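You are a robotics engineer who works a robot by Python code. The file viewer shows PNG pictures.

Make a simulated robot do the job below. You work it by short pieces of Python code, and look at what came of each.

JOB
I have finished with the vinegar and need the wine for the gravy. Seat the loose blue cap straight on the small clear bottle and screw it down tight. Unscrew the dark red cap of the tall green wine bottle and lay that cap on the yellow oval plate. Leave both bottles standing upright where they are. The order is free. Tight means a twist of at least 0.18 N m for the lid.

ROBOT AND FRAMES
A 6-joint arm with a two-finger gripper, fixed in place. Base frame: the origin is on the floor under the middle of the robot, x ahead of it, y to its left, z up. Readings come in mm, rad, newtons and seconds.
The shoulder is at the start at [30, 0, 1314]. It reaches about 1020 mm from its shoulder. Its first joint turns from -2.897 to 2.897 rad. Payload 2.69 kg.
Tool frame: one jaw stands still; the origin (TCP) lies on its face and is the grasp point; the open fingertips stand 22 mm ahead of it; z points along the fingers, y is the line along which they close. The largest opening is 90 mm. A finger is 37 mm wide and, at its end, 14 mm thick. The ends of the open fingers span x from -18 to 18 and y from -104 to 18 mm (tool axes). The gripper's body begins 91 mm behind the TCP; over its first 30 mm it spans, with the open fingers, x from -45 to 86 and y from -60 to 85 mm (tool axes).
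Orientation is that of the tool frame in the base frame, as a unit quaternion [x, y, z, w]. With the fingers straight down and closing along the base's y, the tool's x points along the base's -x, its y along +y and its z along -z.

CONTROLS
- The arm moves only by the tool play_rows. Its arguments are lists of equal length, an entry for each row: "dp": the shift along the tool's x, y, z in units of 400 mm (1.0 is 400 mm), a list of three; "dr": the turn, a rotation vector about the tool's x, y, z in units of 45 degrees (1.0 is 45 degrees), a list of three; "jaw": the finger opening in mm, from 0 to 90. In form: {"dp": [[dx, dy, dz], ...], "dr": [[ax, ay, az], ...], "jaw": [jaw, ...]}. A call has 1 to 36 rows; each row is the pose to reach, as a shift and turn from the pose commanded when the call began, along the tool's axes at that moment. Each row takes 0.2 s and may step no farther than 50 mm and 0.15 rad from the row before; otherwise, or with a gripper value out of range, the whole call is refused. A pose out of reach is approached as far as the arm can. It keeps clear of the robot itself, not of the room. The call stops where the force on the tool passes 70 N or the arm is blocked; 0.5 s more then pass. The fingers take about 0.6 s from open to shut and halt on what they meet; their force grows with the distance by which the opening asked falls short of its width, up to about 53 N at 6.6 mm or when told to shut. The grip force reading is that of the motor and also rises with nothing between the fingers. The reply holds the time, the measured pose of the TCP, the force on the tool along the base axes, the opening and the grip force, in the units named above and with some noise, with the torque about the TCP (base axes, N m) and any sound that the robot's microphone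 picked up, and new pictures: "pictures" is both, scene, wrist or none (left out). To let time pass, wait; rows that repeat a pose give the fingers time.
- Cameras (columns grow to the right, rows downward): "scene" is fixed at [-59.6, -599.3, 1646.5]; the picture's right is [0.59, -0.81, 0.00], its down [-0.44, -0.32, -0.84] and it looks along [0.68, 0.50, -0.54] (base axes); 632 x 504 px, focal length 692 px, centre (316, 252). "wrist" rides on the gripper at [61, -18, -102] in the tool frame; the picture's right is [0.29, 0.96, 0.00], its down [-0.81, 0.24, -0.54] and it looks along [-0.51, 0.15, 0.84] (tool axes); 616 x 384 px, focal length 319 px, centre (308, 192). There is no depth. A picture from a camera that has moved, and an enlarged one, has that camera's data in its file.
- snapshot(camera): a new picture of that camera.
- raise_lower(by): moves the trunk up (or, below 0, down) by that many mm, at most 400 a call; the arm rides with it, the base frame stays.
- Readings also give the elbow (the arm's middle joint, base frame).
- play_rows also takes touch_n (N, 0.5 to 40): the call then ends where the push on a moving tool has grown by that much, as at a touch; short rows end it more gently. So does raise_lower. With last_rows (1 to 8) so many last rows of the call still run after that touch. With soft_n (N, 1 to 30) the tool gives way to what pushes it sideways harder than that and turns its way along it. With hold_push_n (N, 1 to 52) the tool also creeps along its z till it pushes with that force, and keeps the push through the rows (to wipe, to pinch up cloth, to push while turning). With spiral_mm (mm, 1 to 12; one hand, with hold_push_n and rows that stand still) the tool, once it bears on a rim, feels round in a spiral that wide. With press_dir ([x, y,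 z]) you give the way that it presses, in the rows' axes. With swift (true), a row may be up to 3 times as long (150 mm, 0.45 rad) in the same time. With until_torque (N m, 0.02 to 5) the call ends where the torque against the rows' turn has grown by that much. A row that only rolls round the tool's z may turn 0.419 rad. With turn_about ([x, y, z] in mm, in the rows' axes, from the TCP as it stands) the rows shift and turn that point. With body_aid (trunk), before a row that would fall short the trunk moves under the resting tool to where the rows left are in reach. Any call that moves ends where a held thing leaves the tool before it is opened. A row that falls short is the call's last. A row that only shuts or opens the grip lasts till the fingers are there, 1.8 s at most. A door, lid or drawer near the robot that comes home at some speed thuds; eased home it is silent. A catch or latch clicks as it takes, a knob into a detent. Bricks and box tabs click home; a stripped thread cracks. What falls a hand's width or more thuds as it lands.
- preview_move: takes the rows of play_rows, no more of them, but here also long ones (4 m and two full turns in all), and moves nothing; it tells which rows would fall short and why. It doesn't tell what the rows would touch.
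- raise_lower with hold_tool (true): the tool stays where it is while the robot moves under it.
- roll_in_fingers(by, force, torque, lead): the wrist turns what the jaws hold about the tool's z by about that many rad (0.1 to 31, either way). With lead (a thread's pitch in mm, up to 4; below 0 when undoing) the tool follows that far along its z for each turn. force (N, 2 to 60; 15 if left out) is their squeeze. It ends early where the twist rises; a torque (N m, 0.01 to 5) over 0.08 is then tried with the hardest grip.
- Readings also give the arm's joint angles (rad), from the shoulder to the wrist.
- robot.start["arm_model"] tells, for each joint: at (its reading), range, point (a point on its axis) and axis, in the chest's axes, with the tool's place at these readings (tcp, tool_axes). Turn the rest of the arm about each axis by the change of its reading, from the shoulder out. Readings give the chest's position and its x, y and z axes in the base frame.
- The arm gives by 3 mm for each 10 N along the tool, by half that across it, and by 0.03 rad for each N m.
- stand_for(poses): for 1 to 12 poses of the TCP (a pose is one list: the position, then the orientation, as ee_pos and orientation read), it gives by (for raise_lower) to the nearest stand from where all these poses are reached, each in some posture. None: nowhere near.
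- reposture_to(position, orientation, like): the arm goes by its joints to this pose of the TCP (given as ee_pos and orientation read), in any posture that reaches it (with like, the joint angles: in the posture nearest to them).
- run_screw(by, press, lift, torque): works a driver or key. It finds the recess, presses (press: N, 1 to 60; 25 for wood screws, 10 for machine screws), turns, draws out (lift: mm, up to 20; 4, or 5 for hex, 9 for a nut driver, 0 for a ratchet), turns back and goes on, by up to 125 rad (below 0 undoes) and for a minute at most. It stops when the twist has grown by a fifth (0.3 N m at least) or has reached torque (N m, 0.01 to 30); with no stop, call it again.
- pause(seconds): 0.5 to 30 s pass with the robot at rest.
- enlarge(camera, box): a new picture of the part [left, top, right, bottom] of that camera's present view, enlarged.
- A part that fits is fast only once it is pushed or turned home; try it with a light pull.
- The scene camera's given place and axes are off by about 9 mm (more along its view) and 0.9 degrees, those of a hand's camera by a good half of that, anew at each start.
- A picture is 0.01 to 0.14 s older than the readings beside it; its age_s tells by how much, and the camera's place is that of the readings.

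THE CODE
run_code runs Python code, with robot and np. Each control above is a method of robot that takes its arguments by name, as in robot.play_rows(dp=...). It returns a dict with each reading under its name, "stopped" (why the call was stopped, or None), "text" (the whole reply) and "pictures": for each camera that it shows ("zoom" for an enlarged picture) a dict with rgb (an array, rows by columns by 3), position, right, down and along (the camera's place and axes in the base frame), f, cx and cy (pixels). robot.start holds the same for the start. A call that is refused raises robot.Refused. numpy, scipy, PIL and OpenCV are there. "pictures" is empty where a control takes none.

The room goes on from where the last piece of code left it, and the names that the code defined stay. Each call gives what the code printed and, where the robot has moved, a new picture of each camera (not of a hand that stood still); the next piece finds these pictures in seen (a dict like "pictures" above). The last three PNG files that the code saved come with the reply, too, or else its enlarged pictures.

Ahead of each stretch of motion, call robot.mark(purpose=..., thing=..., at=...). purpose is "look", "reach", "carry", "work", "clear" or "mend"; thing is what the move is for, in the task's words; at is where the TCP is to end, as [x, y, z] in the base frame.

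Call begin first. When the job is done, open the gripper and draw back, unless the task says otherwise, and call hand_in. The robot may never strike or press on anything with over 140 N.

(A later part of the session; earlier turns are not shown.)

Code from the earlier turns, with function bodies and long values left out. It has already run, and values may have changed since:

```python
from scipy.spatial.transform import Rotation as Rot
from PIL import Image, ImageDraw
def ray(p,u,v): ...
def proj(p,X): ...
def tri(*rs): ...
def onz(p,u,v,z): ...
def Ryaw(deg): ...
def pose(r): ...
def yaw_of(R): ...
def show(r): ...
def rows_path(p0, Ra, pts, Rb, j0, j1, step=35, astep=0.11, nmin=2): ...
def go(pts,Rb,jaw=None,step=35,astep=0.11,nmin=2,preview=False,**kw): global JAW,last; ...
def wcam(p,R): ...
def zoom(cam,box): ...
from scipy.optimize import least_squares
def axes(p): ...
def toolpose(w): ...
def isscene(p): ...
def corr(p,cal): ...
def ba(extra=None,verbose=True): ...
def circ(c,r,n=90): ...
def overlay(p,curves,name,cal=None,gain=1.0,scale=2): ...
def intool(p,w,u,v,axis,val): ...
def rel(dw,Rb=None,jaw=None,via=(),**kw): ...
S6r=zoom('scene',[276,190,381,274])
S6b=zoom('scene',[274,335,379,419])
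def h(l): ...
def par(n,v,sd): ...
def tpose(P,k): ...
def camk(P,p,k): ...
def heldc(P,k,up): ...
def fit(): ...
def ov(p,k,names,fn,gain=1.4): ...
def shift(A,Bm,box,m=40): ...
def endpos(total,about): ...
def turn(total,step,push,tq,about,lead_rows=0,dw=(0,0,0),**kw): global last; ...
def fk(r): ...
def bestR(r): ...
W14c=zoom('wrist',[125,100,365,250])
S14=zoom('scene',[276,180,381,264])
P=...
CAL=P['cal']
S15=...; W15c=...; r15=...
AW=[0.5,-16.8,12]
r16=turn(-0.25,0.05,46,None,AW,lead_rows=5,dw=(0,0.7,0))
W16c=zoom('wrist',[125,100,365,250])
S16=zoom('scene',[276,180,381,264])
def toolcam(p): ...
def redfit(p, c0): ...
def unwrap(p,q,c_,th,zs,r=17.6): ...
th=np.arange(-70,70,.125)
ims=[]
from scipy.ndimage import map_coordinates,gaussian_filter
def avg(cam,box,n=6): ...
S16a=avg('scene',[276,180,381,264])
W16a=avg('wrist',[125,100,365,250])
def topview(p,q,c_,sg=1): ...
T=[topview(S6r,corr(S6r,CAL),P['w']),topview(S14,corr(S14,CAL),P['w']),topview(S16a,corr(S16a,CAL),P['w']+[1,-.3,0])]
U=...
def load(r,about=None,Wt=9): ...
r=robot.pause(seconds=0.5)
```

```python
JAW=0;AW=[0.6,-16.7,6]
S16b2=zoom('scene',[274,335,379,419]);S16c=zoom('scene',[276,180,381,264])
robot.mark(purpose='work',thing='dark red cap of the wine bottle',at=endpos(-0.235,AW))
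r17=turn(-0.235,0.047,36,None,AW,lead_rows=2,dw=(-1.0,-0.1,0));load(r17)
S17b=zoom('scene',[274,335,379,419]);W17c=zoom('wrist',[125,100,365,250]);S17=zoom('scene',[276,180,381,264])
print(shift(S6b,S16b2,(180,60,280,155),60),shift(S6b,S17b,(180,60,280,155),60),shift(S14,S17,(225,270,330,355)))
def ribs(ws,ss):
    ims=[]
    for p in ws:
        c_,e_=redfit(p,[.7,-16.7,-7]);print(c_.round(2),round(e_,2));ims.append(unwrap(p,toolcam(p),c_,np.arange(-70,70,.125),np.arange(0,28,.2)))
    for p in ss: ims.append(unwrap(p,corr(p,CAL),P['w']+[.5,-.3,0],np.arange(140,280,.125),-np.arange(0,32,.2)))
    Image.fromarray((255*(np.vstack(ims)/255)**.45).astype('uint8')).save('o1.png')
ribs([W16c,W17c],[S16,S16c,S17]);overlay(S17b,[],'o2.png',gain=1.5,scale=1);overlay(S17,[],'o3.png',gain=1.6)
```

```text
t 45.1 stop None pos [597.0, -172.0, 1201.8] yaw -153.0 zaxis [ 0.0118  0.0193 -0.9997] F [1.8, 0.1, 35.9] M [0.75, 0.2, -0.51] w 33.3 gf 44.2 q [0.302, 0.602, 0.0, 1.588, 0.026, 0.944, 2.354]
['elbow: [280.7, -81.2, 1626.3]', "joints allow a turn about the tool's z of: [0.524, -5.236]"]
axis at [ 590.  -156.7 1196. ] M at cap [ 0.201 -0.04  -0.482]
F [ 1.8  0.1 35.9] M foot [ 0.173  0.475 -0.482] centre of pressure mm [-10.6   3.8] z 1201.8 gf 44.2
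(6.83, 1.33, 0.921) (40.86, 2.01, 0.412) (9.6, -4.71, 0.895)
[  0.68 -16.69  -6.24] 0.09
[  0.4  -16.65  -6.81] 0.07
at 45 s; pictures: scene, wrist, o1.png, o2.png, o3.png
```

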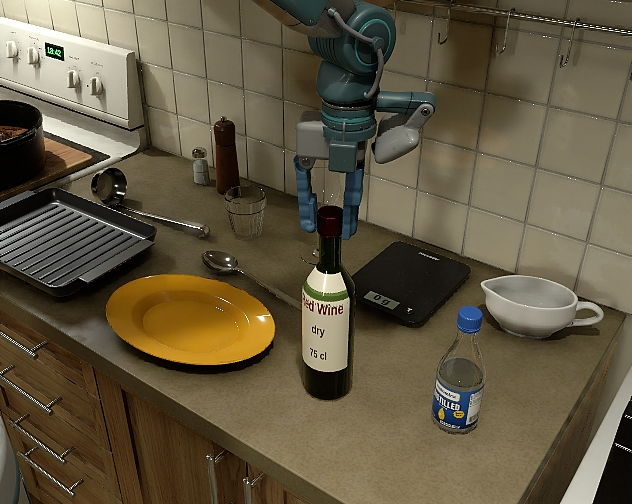

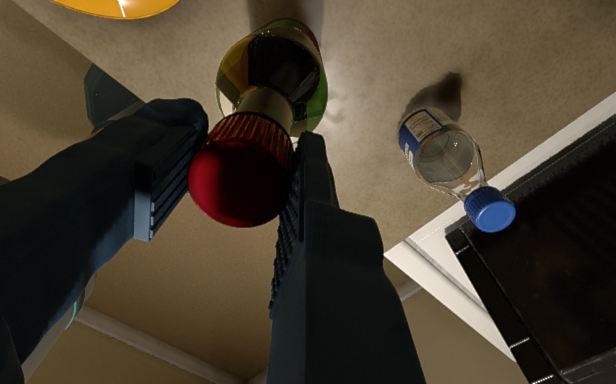

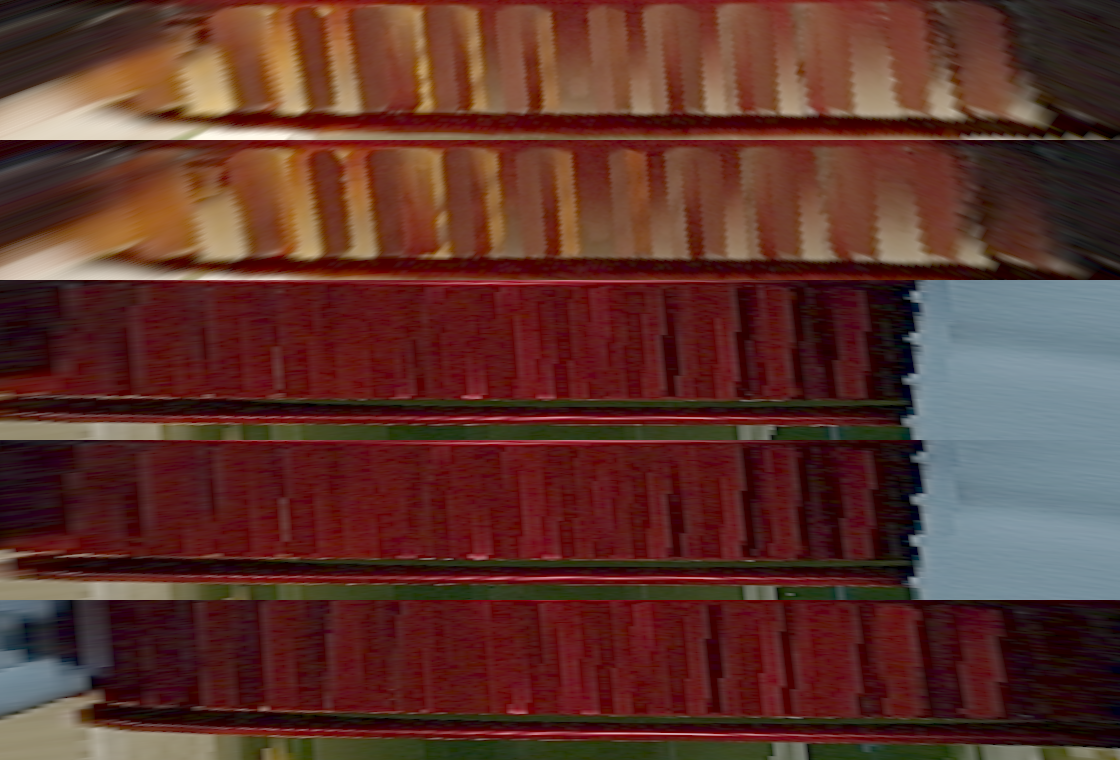

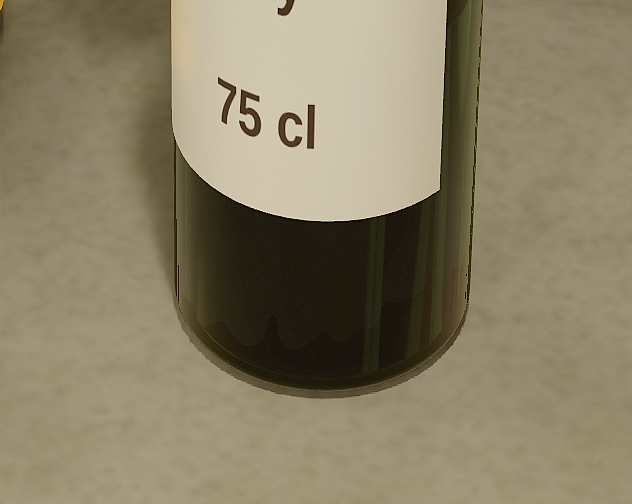

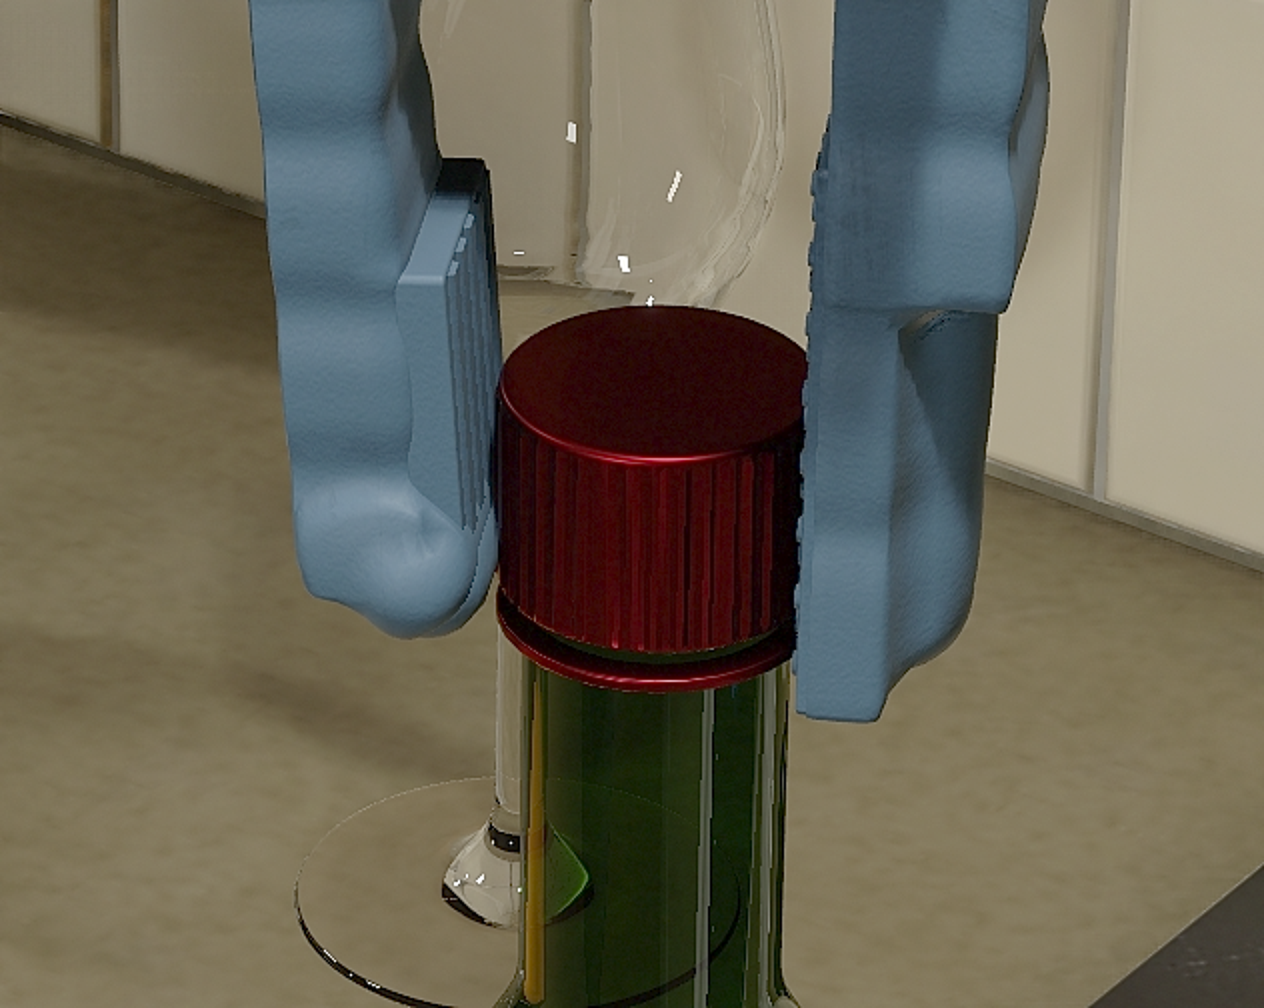

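```python
W17=r17['pictures']['wrist']
for nm,u,v,x in [('ballc',208,282,-16),('ball bottom',208,319,-15),('lip in',244,272,-15),('lip 45',232,308,-15),('padlow',233,264,-12),('fixtip',400,358,-16)]:
    print(nm,intool(S17,W17,u,v,0,x).round(1))
robot.mark(purpose='mend',thing='tall green wine bottle',at=endpos(0.22,AW))
r18=turn(0.22,0.075,2,None,AW,lead_rows=3,dw=(1.5,0,0));load(r18)
r19=robot.play_rows(dp=[[0,0,0]],dr=[[0,0,0]],jaw=[54],pictures='both');last=r19;JAW=54;show(r19)
S19b=zoom('scene',[274,335,379,419]);W19c=zoom('wrist',[125,100,365,250]);S19=zoom('scene',[276,180,381,264])
print(shift(S6b,S19b,(180,60,280,155),60),shift(S14,S19,(225,270,330,355)),redfit(W19c,[.5,-17,-6.5]))
```

```text
ballc [-16.  -39.7   8.8]
ball bottom [-15.  -39.7  18.7]
lip in [-15.  -32.1   6. ]
lip 45 [-15.  -34.5  15.4]
padlow [-12.  -34.9   6.1]
fixtip [-16.    2.4  23.3]
t 46.8 stop None pos [592.5, -172.1, 1203.4] yaw -164.4 zaxis [ 0.0071  0.007  -1.    ] F [-0.5, 0.9, 2.7] M [0.34, -0.07, 0.1] w 33.3 gf 44.1 q [0.3, 0.585, 0.0, 1.614, 0.01, 0.935, 2.562]
['elbow: [274.3, -76.1, 1630.8]', "joints allow a turn about the tool's z of: [0.349, -5.585]"]
axis at [ 588.6 -155.8 1197.5] M at cap [ 0.291 -0.083  0.095]
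F [-0.5  0.9  2.7] M foot [ 0.032 -0.227  0.095] centre of pressure mm [19.4  2.7] z 1203.4 gf 44.1
t 47.6 stop None pos [592.1, -171.6, 1201.5] yaw -164.6 zaxis [ 0.0025 -0.0037 -1.    ] F [-0.9, -0.2, -0.4] M [0.02, 0.01, 0.01] w 54.5 gf 0.1 q [0.297, 0.585, 0.0, 1.618, -0.003, 0.932, 2.578]
(4.84, -0.08, 0.959) (2.81, -0.97, 0.972) (array([  1.10272611, -17.28656419,  -8.8273122 ]), np.float64(0.054935132447116786))
at 48 s; pictures: scene, wrist, 128_zoom.png, 129_zoom.png, 130_zoom.png
```

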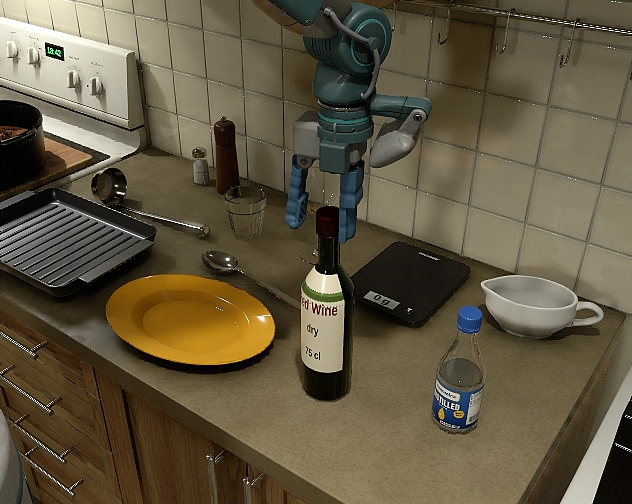

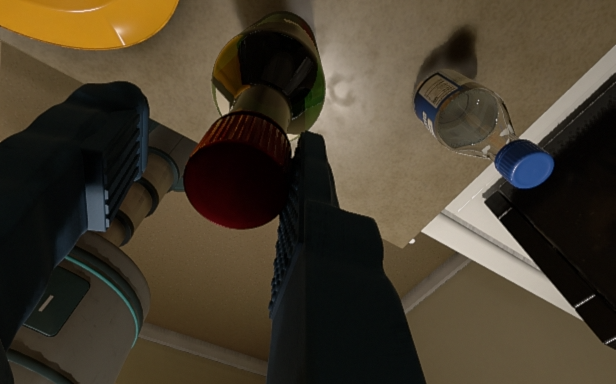

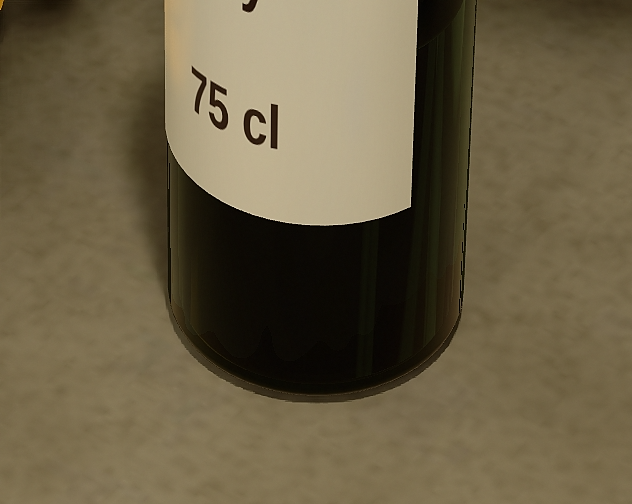

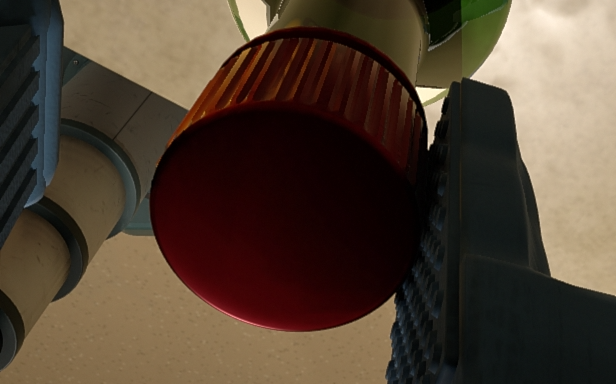

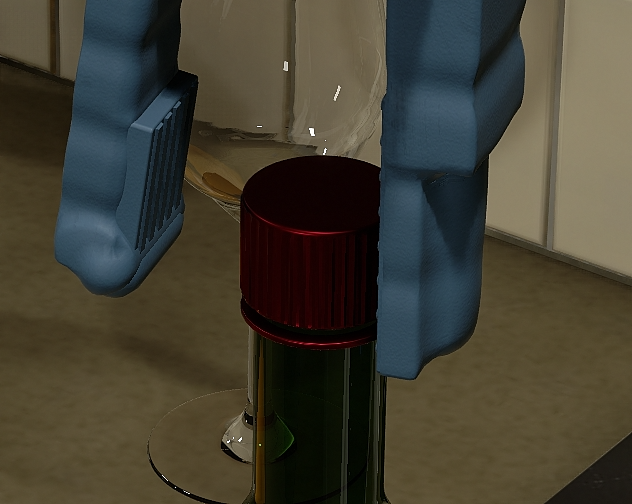

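```python
WC=P['w']+[0.7,-0.25,0]
al=np.radians(25)
Ra=bestR(r19);p0=WC-Ra@np.array([1.1,-17.3,-9.3]);print(p0,pose(r19)[0])
Rt=Ryaw(-164.6)@Rot.from_rotvec([-al,0,0]).as_matrix()
A=WC+Ryaw(-164.6)[:,1]*17.6
a0=Ra.T@(A-p0);a1=np.array([0,-1.2,14.5]);rv=Rot.from_matrix(Ra.T@Rt).as_rotvec()
us=[.05,.17,.35,.55,.75,.9,1.]
dp=[];dr=[]
for u in us:
    Ru=Ra@Rot.from_rotvec(rv*u).as_matrix();au=a0+(a1-a0)*u;au[1]=-1.2-2*np.sin(np.pi*u)**.5 if u<1 else -1.2
    pu=A-Ru@au;dp.append((Ra.T@(pu-p0)/400).tolist());dr.append((rv*u/(np.pi/4)).tolist())
rows=dict(dp=dp,dr=dr,jaw=[54,54,54,52,50,49,49])
print(pu,robot.preview_move(**rows)['text'])
robot.mark(purpose='reach',thing='dark red cap of the wine bottle',at=[float(x) for x in pu])
r20=robot.play_rows(**rows,pictures='both');last=r20;JAW=49;show(r20)
S20b=zoom('scene',[274,335,379,419]);W20c=zoom('wrist',[125,100,365,250]);S20=zoom('scene',[276,180,381,264])
print(shift(S19b,S20b,(180,60,280,155),60),shift(S19,S20,(235,300,350,400)))
p,R=pose(r20);print('A in tool',R.T@(A-p),toolpose(W20c)[1].T@(A-toolpose(W20c)[0]))
overlay(W20c,[circ(WC-[0,0,.7],17.35),circ(WC-[0,0,24],17.6)],'o1.png',gain=1.6);overlay(S20,[],'o2.png',gain=1.5)
```

```text
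[ 592.85057689 -173.4017627  1200.9892502 ] [ 592.1 -171.6 1201.5]
[ 592.63228993 -168.50926761 1223.87489947] would fall short: row 7 (row 7: joint 6 at its end (1 is at the shoulder); short by 5.0 mm and 0.087 rad; another posture of the arm reaches the last pose; with body_aid the robot looks for a place from which the rows are in reach)
t 49.2 stop None pos [592.4, -173.2, 1222.1] yaw -163.9 zaxis [ 0.0976 -0.338  -0.9361] F [0.4, 0.8, 0.0] M [0.0, -0.02, 0.02] w 50.6 gf 0.0 q [0.168, 0.494, 0.0, 1.758, -0.468, 0.782, 3.011]
(0.02, -0.01, 1.0) (0.02, 0.0, 0.993)
A in tool [ 1.46393496 -3.61710738 11.32493573] [-1.12779932 -3.09724689 12.38412484]
at 49 s; pictures: scene, wrist, o1.png, o2.png
```

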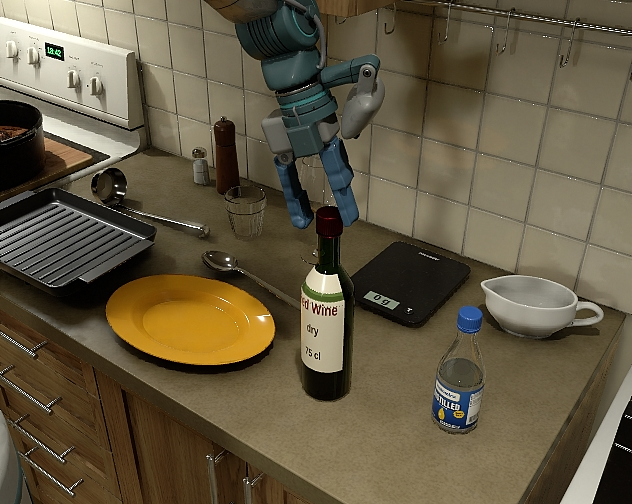

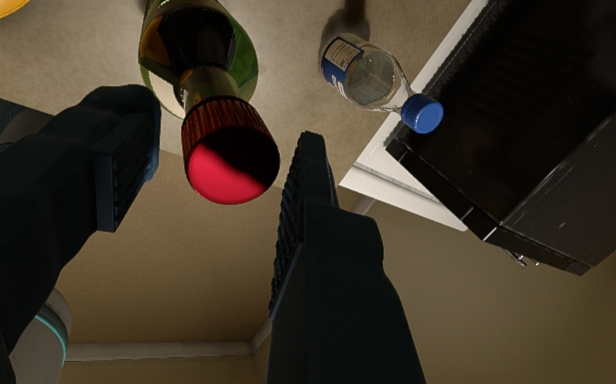

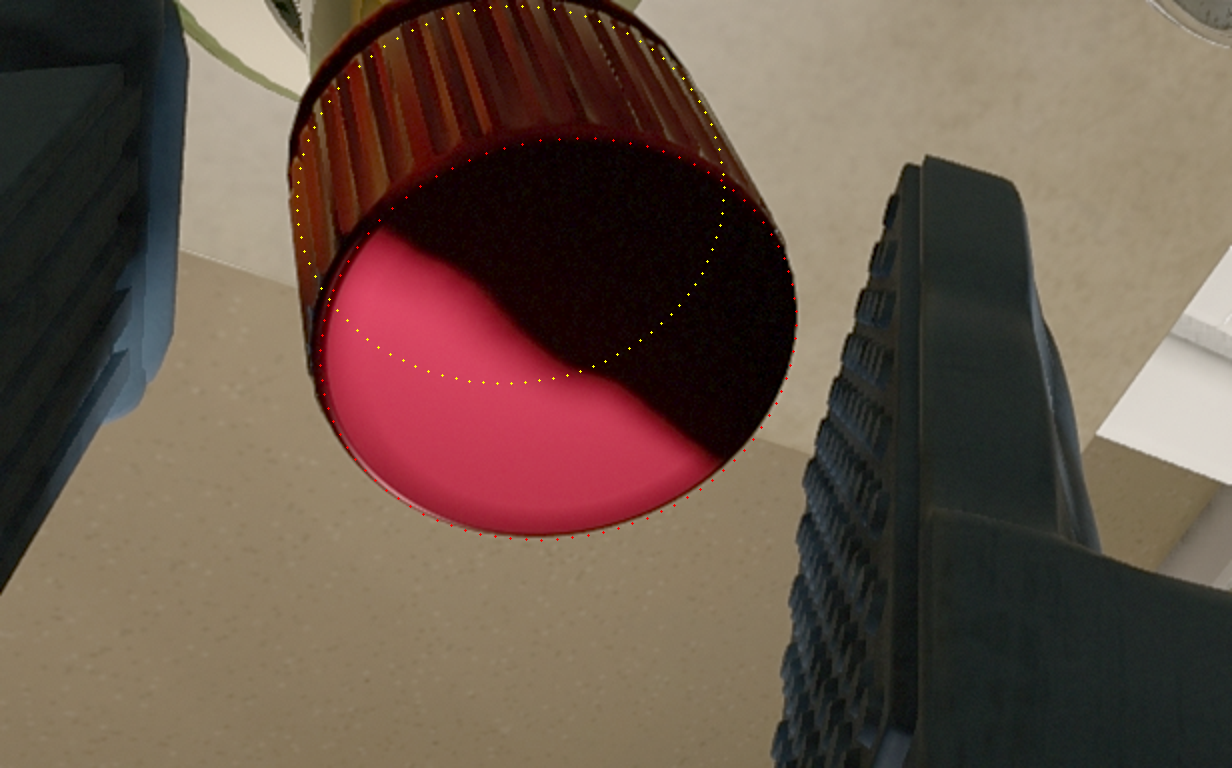

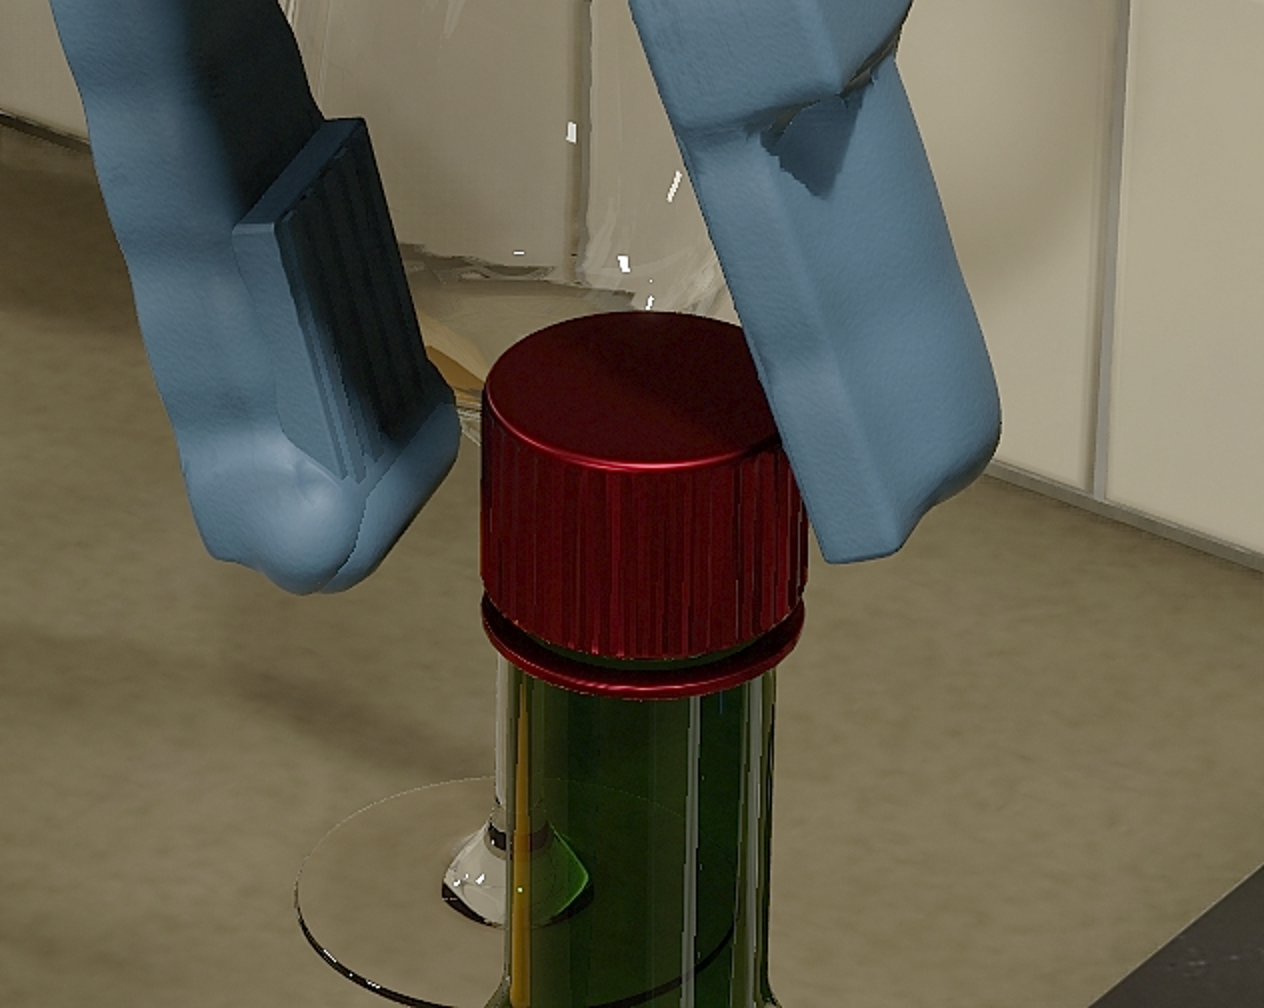

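```python
print(r20['text'])
Ra=bestR(r20);p0=toolpose(W20c)[0]
YW=-148
def wedge_rows(p0,Ra,y0,al0,y1,al1,a1,us):
    A0=WC+Ryaw(y0)[:,1]*17.6;a0=Ra.T@(A0-p0)
    Rt=Ryaw(y1)@Rot.from_rotvec([-al1,0,0]).as_matrix();rv=Rot.from_matrix(Ra.T@Rt).as_rotvec()
    dp=[];dr=[]
    for u in us:
        Ru=Ra@Rot.from_rotvec(rv*u).as_matrix();Au=WC+Ryaw(y0+(y1-y0)*u)[:,1]*17.6
        pu=Au-Ru@(a0+(np.array(a1)-a0)*u)
        dp.append((Ra.T@(pu-p0)/400).tolist());dr.append((rv*u/(np.pi/4)).tolist())
    return dp,dr,pu
y0=np.degrees(np.arctan2(-Ra[1,0],-Ra[0,0]));print(y0,Ra[:,0])
dp,dr,pu=wedge_rows(p0,Ra,y0,0,YW,al,[0,-2,14.5],[.15,.4,.65,.88,1])
rows=dict(dp=dp,dr=dr,jaw=[49]*5)
print(pu,robot.preview_move(**rows)['text'])
print(robot.preview_move(dp=[[0,0,0]],dr=[[0,0,0]],jaw=[49])['text'])
```

```text
t: 49.2
ee_pos: [592.4, -173.2, 1222.1]
orientation: [0.974, 0.138, 0.025, 0.177]
contact_force: [0.4, 0.8, 0.0]
moment: [0.0, -0.02, 0.02]
width: 50.6
gripper_force: 0.0
joint angles: [0.168, 0.494, 0.0, 1.758, -0.468, 0.782, 3.011]
elbow: [252.5, -37.9, 1652.4]
out of reach, approached as far as the arm can: row 7 (row 7: joint 6 at its end (1 is at the shoulder); short by 5.0 mm and 0.07 rad)
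joints allow a turn about the tool's z of: [0.0, -5.934]
trunk travel left (down, up): [-383.0, 157.0]
chest position: [4.8, -0.0, 1314.6]
chest axes: [[1.0, -0.0001, -0.0031], [0.0001, 1.0, 0.0004], [0.0031, -0.0004, 1.0]]
-163.9285859885494 [0.96091719 0.27683521 0.00064496]
[ 596.33680248 -167.66663339 1224.21299408] every row is in reach
every row is in reach
at 49 s; pictures: scene, wrist
```

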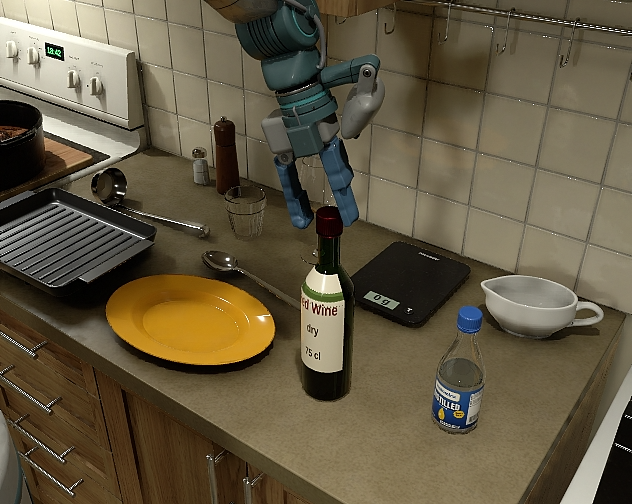

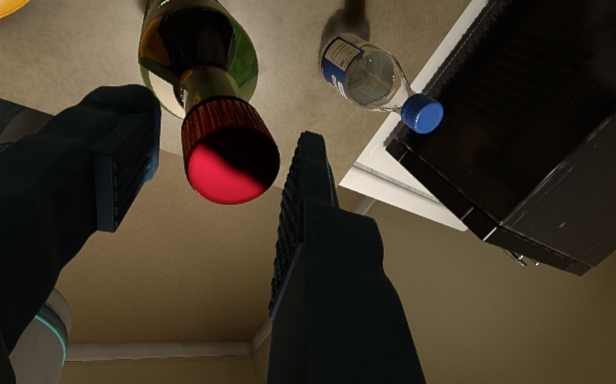

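```python
robot.mark(purpose='reach',thing='dark red cap of the wine bottle',at=[float(x) for x in pu])
r21=robot.play_rows(**rows,pictures='both');last=r21;show(r21)
def redfit2(p,c0,ths=(105,265)):
    # cap's top rim centre in the base frame of this reading, and in the tool frame
    q=corr(p,CAL);im=p['rgb'].astype(float)
    red=gaussian_filter(im[...,0]-1.6*im[...,1],1)/(gaussian_filter(im.sum(2),1)+15)
    G=-gaussian_filter(im[...,1]-0.3*im[...,0],1)
    tp,tR=toolpose(p);ex=tR[:,0].copy();ex[2]=0;ex/=np.linalg.norm(ex);ey=np.cross([0,0,-1],ex)
    c_=np.array(c0,float)
    for it in range(3):
        rr=np.arange(14,21,.05);pts=[]
        for t in np.radians(np.arange(*ths,4.)):
            uv=proj(q,c_+np.outer(rr,ex*np.cos(t)+ey*np.sin(t)))
            v=map_coordinates(G,[uv[:,1],uv[:,0]],order=1,mode='nearest')
            pts.append(uv[np.argmin(np.gradient(gaussian_filter(v,3)))])
        uv=np.array(pts)
        D=q['along']+np.outer((uv[:,0]-q['cx'])/q['f'],q['right'])+np.outer((uv[:,1]-q['cy'])/q['f'],q['down'])
        def res(c_):
            X=q['position']+D*((c_[2]-q['position'][2])/D[:,2])[:,None]
            return np.r_[np.linalg.norm(X-c_,axis=1)-17.35,(c_[2]-c0[2])*.15]
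        sol=least_squares(res,c_,loss='soft_l1',f_scale=.1);c_=sol.x
    c_=c_+[0,0,.7]
    print('cap top',c_.round(1),'in tool',(tR.T@(c_-tp)).round(1),'edge in tool',(tR.T@(c_+17.6*ey-tp)).round(1),'res',np.median(np.abs(sol.fun)).round(2))
    return tR.T@(c_-tp),tR.T@(c_+17.6*ey-tp)
S21b=zoom('scene',[274,335,379,419]);W21c=zoom('wrist',[125,80,365,230]);S21=zoom('scene',[276,180,381,264])
print(shift(S19b,S21b,(180,60,280,155),60),shift(S19,S21,(235,300,350,400)))
ct,at=redfit2(W21c,WC-[0,0,.7],(80,250))
overlay(W21c,[circ(WC-[0,0,.7],17.35),circ(WC-[0,0,24],17.6)],'o1.png',gain=1.6);overlay(S21,[],'o2.png',gain=1.5)
```

```text
t 50.7 stop None pos [595.3, -167.0, 1224.7] yaw -148.2 zaxis [ 0.2255 -0.356  -0.9069] F [-0.6, 0.6, 0.8] M [0.01, 0.0, 0.0] w 50.6 gf 0.1 q [0.162, 0.443, 0.0, 1.861, -0.572, 0.616, 2.857]
(0.02, -0.01, 1.0) (0.02, 0.01, 0.993)
cap top [ 588.1 -154.5 1211.3] in tool [  2.  -18.1   5.4] edge in tool [ 2.  -2.1 12.7] res 0.0
at 51 s; pictures: scene, wrist, o1.png, o2.png
```

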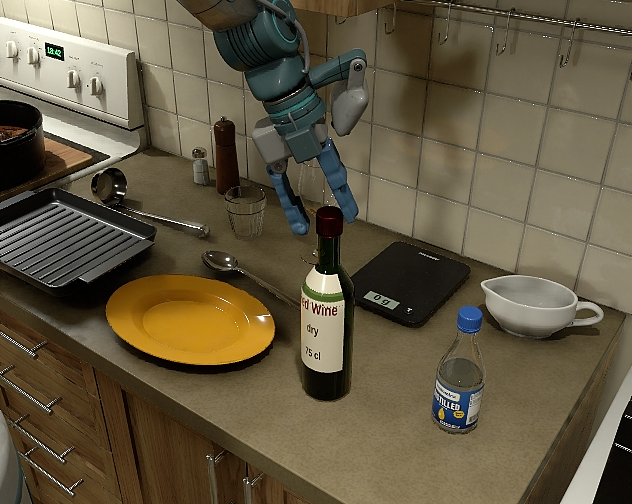

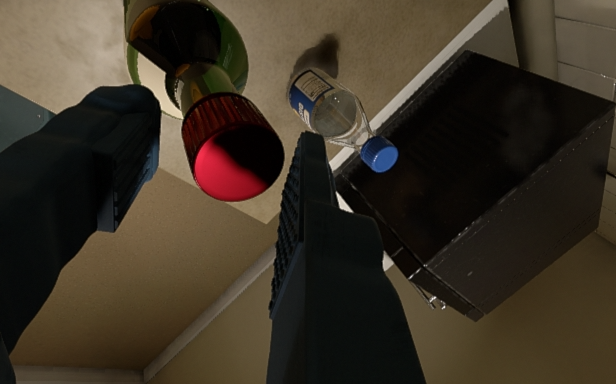

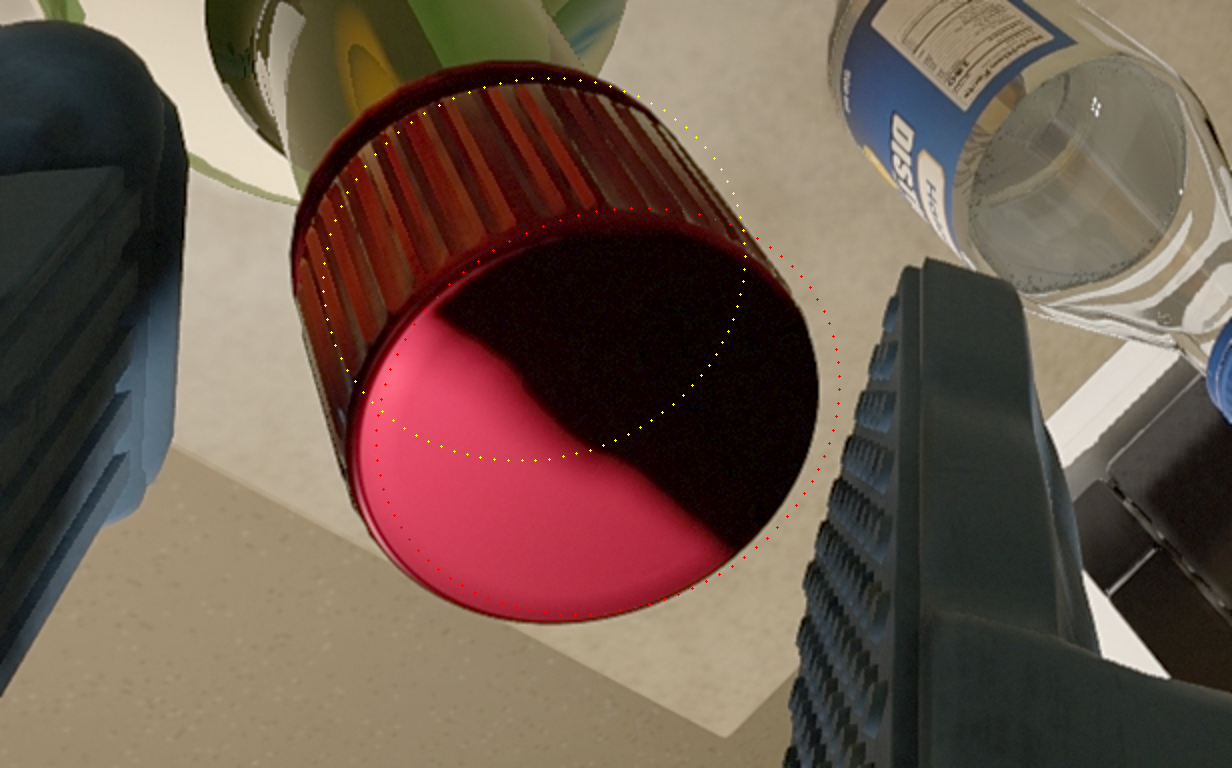

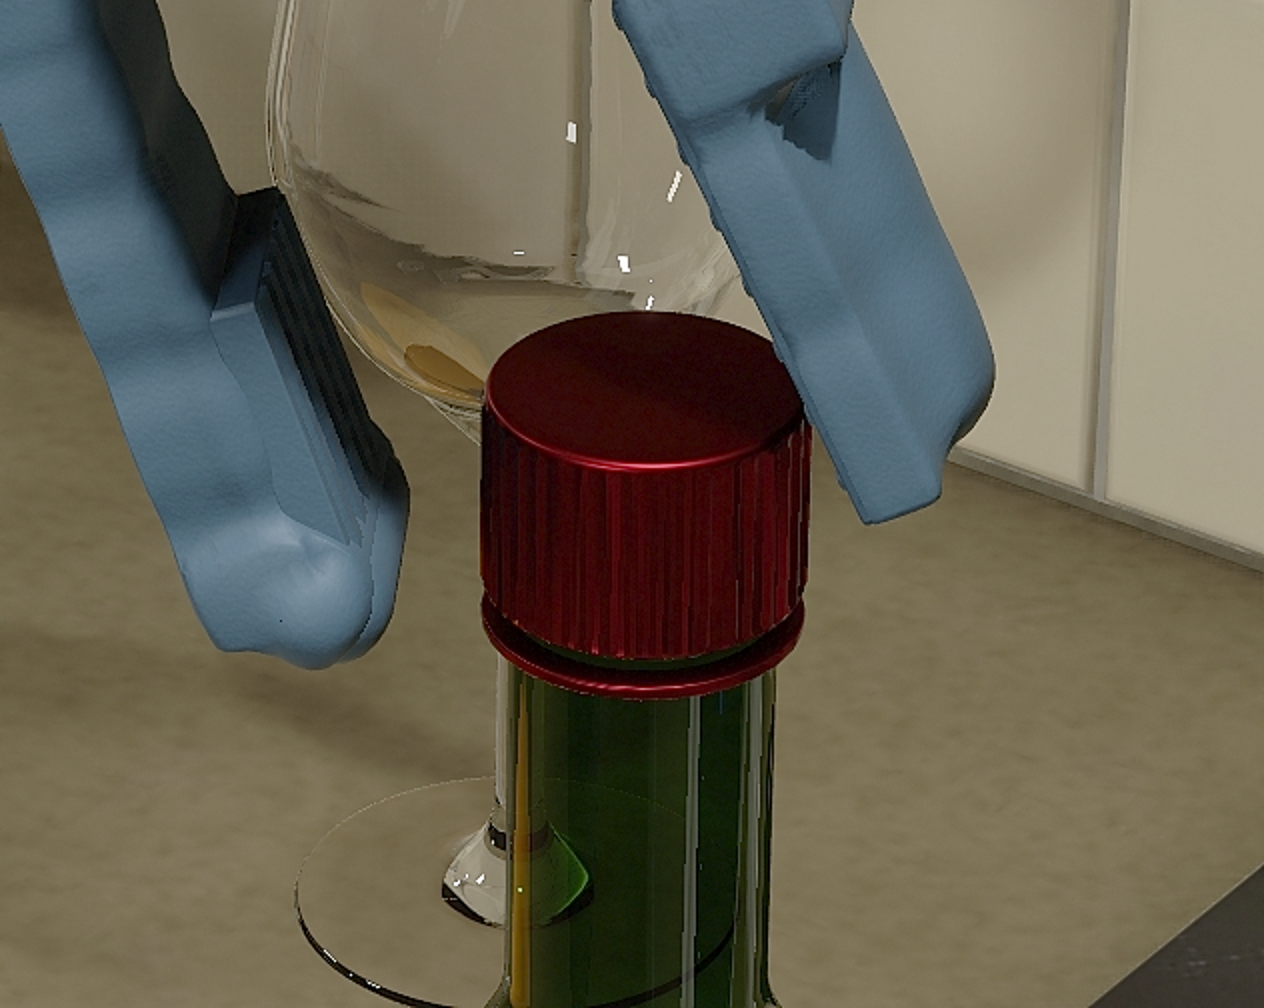

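```python
for r in (r15,r16,r17,r18,r19,r21):
    print(r['contact_force'],r['moment'],(pose(r)[1].T@(pose(r)[0]-fk(r)[0])).round(1),Rot.from_matrix(fk(r)[1].T@pose(r)[1]).as_rotvec().round(3),r['chest position'])
b0=np.array([1,-3,-1.5]);pn=np.array([0,-0.063,0.272])
seq=[(0,44),(0,39),(5,35),(13,31),(20,20),(20,20),(20,20),(20,20)]
robot.mark(purpose='work',thing='dark red cap of the wine bottle',at=[float(x) for x in pose(last)[0]+pose(last)[1]@b0])
r22=robot.play_rows(dp=[((b0+pn*f_)/400).tolist() for f_,j in seq],dr=[[0,0,0]]*len(seq),jaw=[j for f_,j in seq],pictures='both');last=r22;JAW=20;show(r22)
def look(tag):
    b_=zoom('scene',[274,335,379,419]);w_=zoom('wrist',[125,80,365,230]);s_=zoom('scene',[276,180,381,264])
    print('foot',shift(S19b,b_,(180,60,280,155),60),'neck',shift(S19,s_,(245,350,400,440)))
    c_,a_=redfit2(w_,WC-[0,0,.7],(130,240))
    overlay(w_,[],'o1.png',gain=1.6,scale=1);overlay(s_,[],'o2.png',gain=1.5);overlay(b_,[],'o3.png',gain=1.4,scale=1)
    globals()['L'+tag]=(b_,w_,s_);load(last,c_)
    return c_
ct=look('22')
```

```text
[0.0, 0.7, 0.0] [-0.09, -0.04, 0.01] [1.6 1.3 2.4] [ 0.003 -0.    -0.   ] [4.8, -1.5, 1314.5]
[-4.2, 0.6, 40.1] [0.79, 0.15, -0.15] [2.  3.3 1.3] [ 0.002 -0.001  0.003] [-1.2, 0.5, 1313.8]
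[1.8, 0.1, 35.9] [0.75, 0.2, -0.51] [-0.1  3.6  3. ] [ 0.004 -0.001  0.   ] [0.7, -0.0, 1314.4]
[-0.5, 0.9, 2.7] [0.34, -0.07, 0.1] [-0.3  3.3  1.5] [ 0.003 -0.     0.001] [4.7, -0.3, 1314.6]
[-0.9, -0.2, -0.4] [0.02, 0.01, 0.01] [0.5 2.2 1.9] [ 0.002 -0.001 -0.   ] [5.1, -0.6, 1314.6]
[-0.6, 0.6, 0.8] [0.01, 0.0, 0.0] [-0.   1.2  3.1] [-0.    -0.001  0.002] [4.6, -0.2, 1314.6]
t 52.6 stop None pos [595.2, -164.7, 1223.9] yaw -148.0 zaxis [ 0.2212 -0.3534 -0.909 ] F [-3.0, -0.6, 9.8] M [0.1, 0.23, 0.03] w 35.5 gf 48.4 q [0.155, 0.449, 0.0, 1.857, -0.572, 0.621, 2.862]
foot (1.0, -1.97, 0.999) neck (2.93, 0.81, 0.926)
cap top [ 592.3 -154.8 1210.1] in tool [  1.7 -14.2   5.7] edge in tool [ 1.7  1.8 13. ] res 0.01
F [-3.  -0.6  9.8] M foot [ 0.192 -0.752 -0.002] centre of pressure mm [40.  10.2] z 1223.9 gf 48.4
at 53 s; pictures: scene, wrist, o1.png, o2.png, o3.png
```

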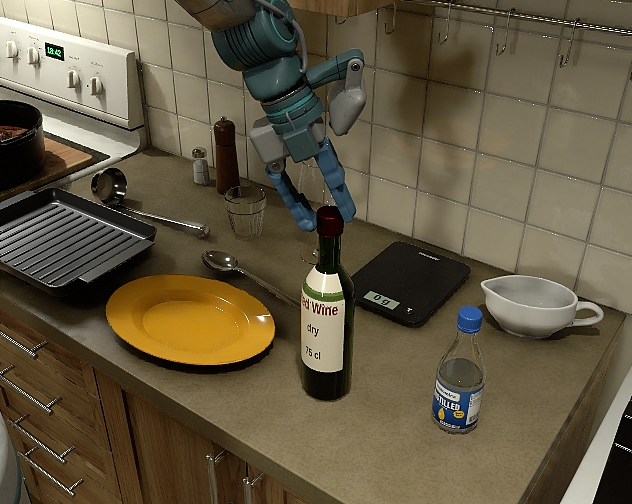

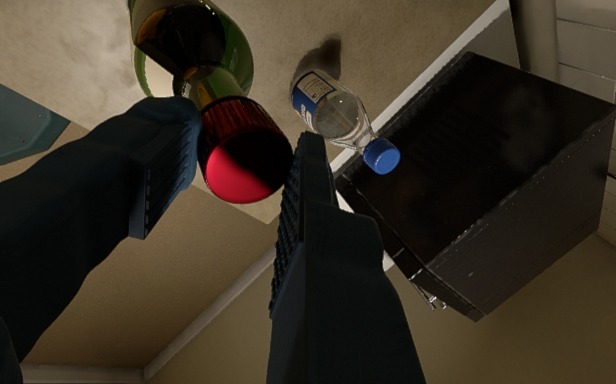

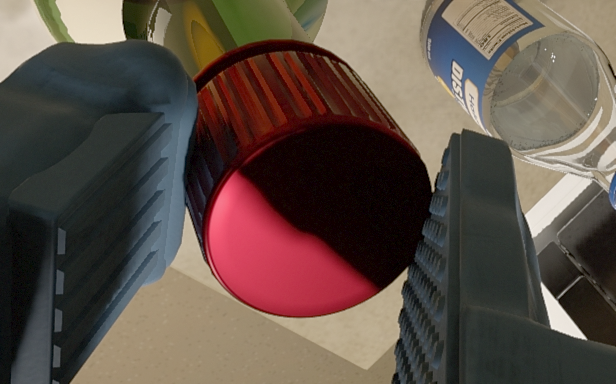

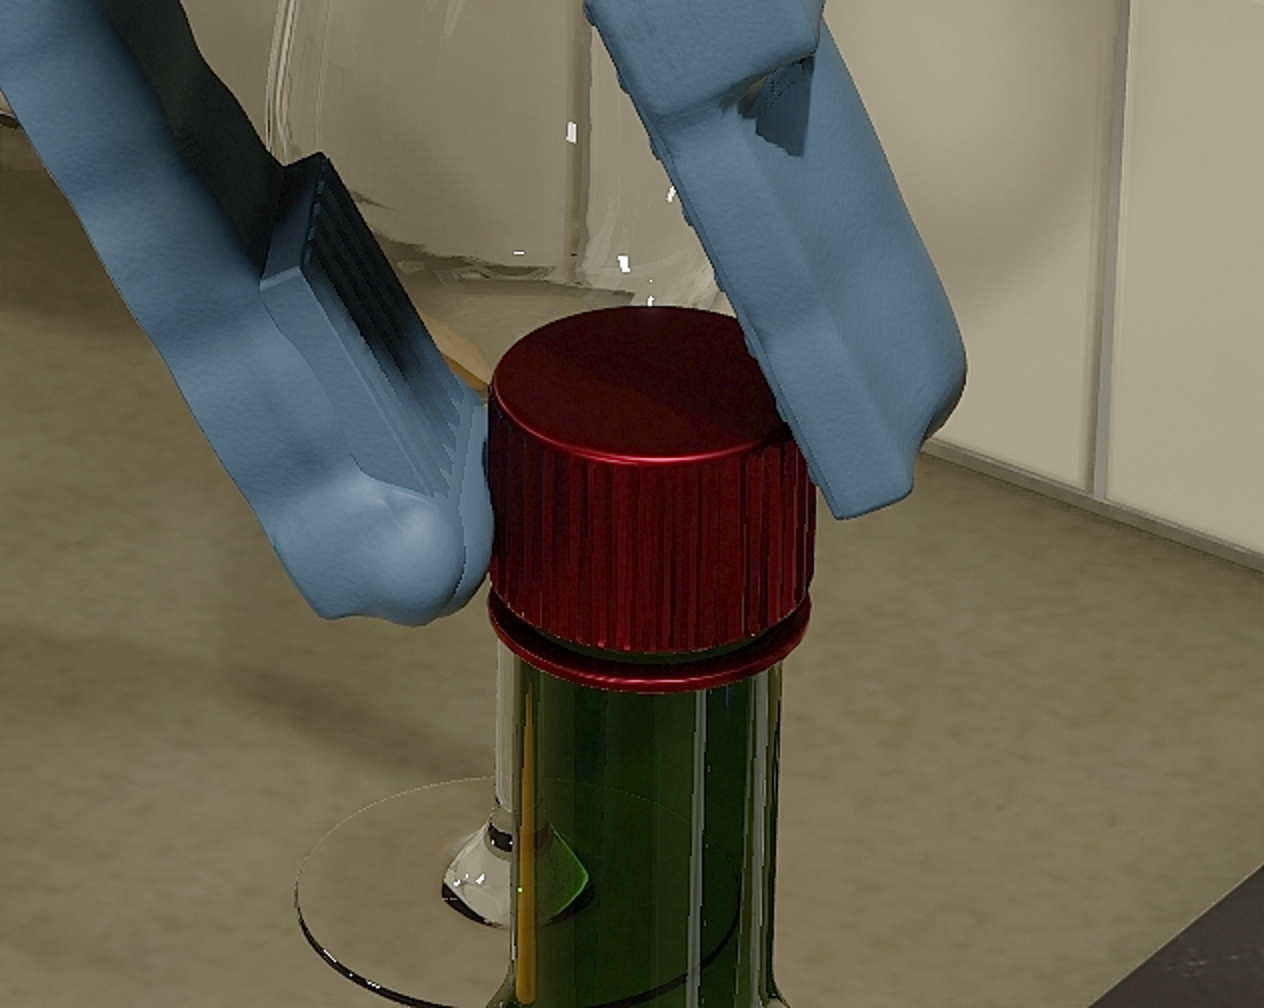

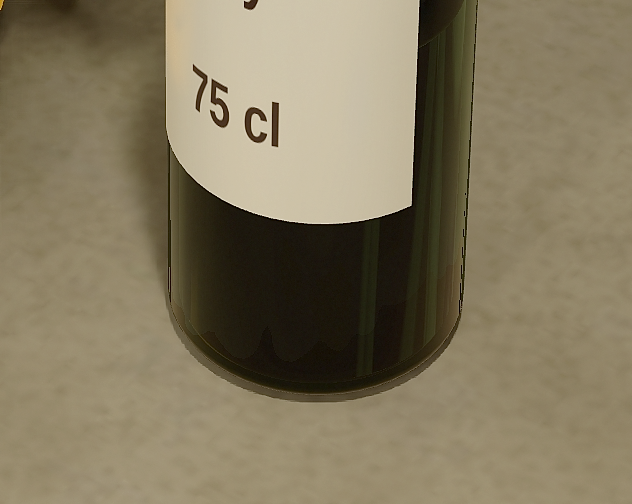

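```python
def press(dw,n=4,hold=4):
    global last
    dt=bestR(last).T@np.array(dw,float)/400
    us=list(np.arange(1,n+1)/n)+[1]*hold
    r=robot.play_rows(dp=[(dt*u).tolist() for u in us],dr=[[0,0,0]]*len(us),jaw=[JAW]*len(us),pictures='both');last=r;show(r);return r
robot.mark(purpose='work',thing='dark red cap of the wine bottle',at=last['ee_pos'])
r23=press([-2.6,-0.7,-8.3]);ct=look('23')
```

```text
t 54.3 stop None pos [593.7, -164.2, 1222.8] yaw -147.8 zaxis [ 0.2239 -0.3524 -0.9087] F [-1.6, -2.6, 30.4] M [0.25, 0.42, 0.14] w 35.5 gf 47.6 q [0.157, 0.45, 0.0, 1.859, -0.571, 0.616, 2.857]
foot (-0.27, -0.1, 0.973) neck (-0.21, -0.1, 0.929)
cap top [ 589.8 -155.3 1211. ] in tool [  1.2 -14.1   6.4] edge in tool [ 1.2  1.9 13.7] res 0.01
F [-1.6 -2.6 30.4] M foot [ 0.782 -0.215  0.114] centre of pressure mm [ 5.5 19.9] z 1222.8 gf 47.6
at 54 s; pictures: scene, wrist, o1.png, o2.png, o3.png
```

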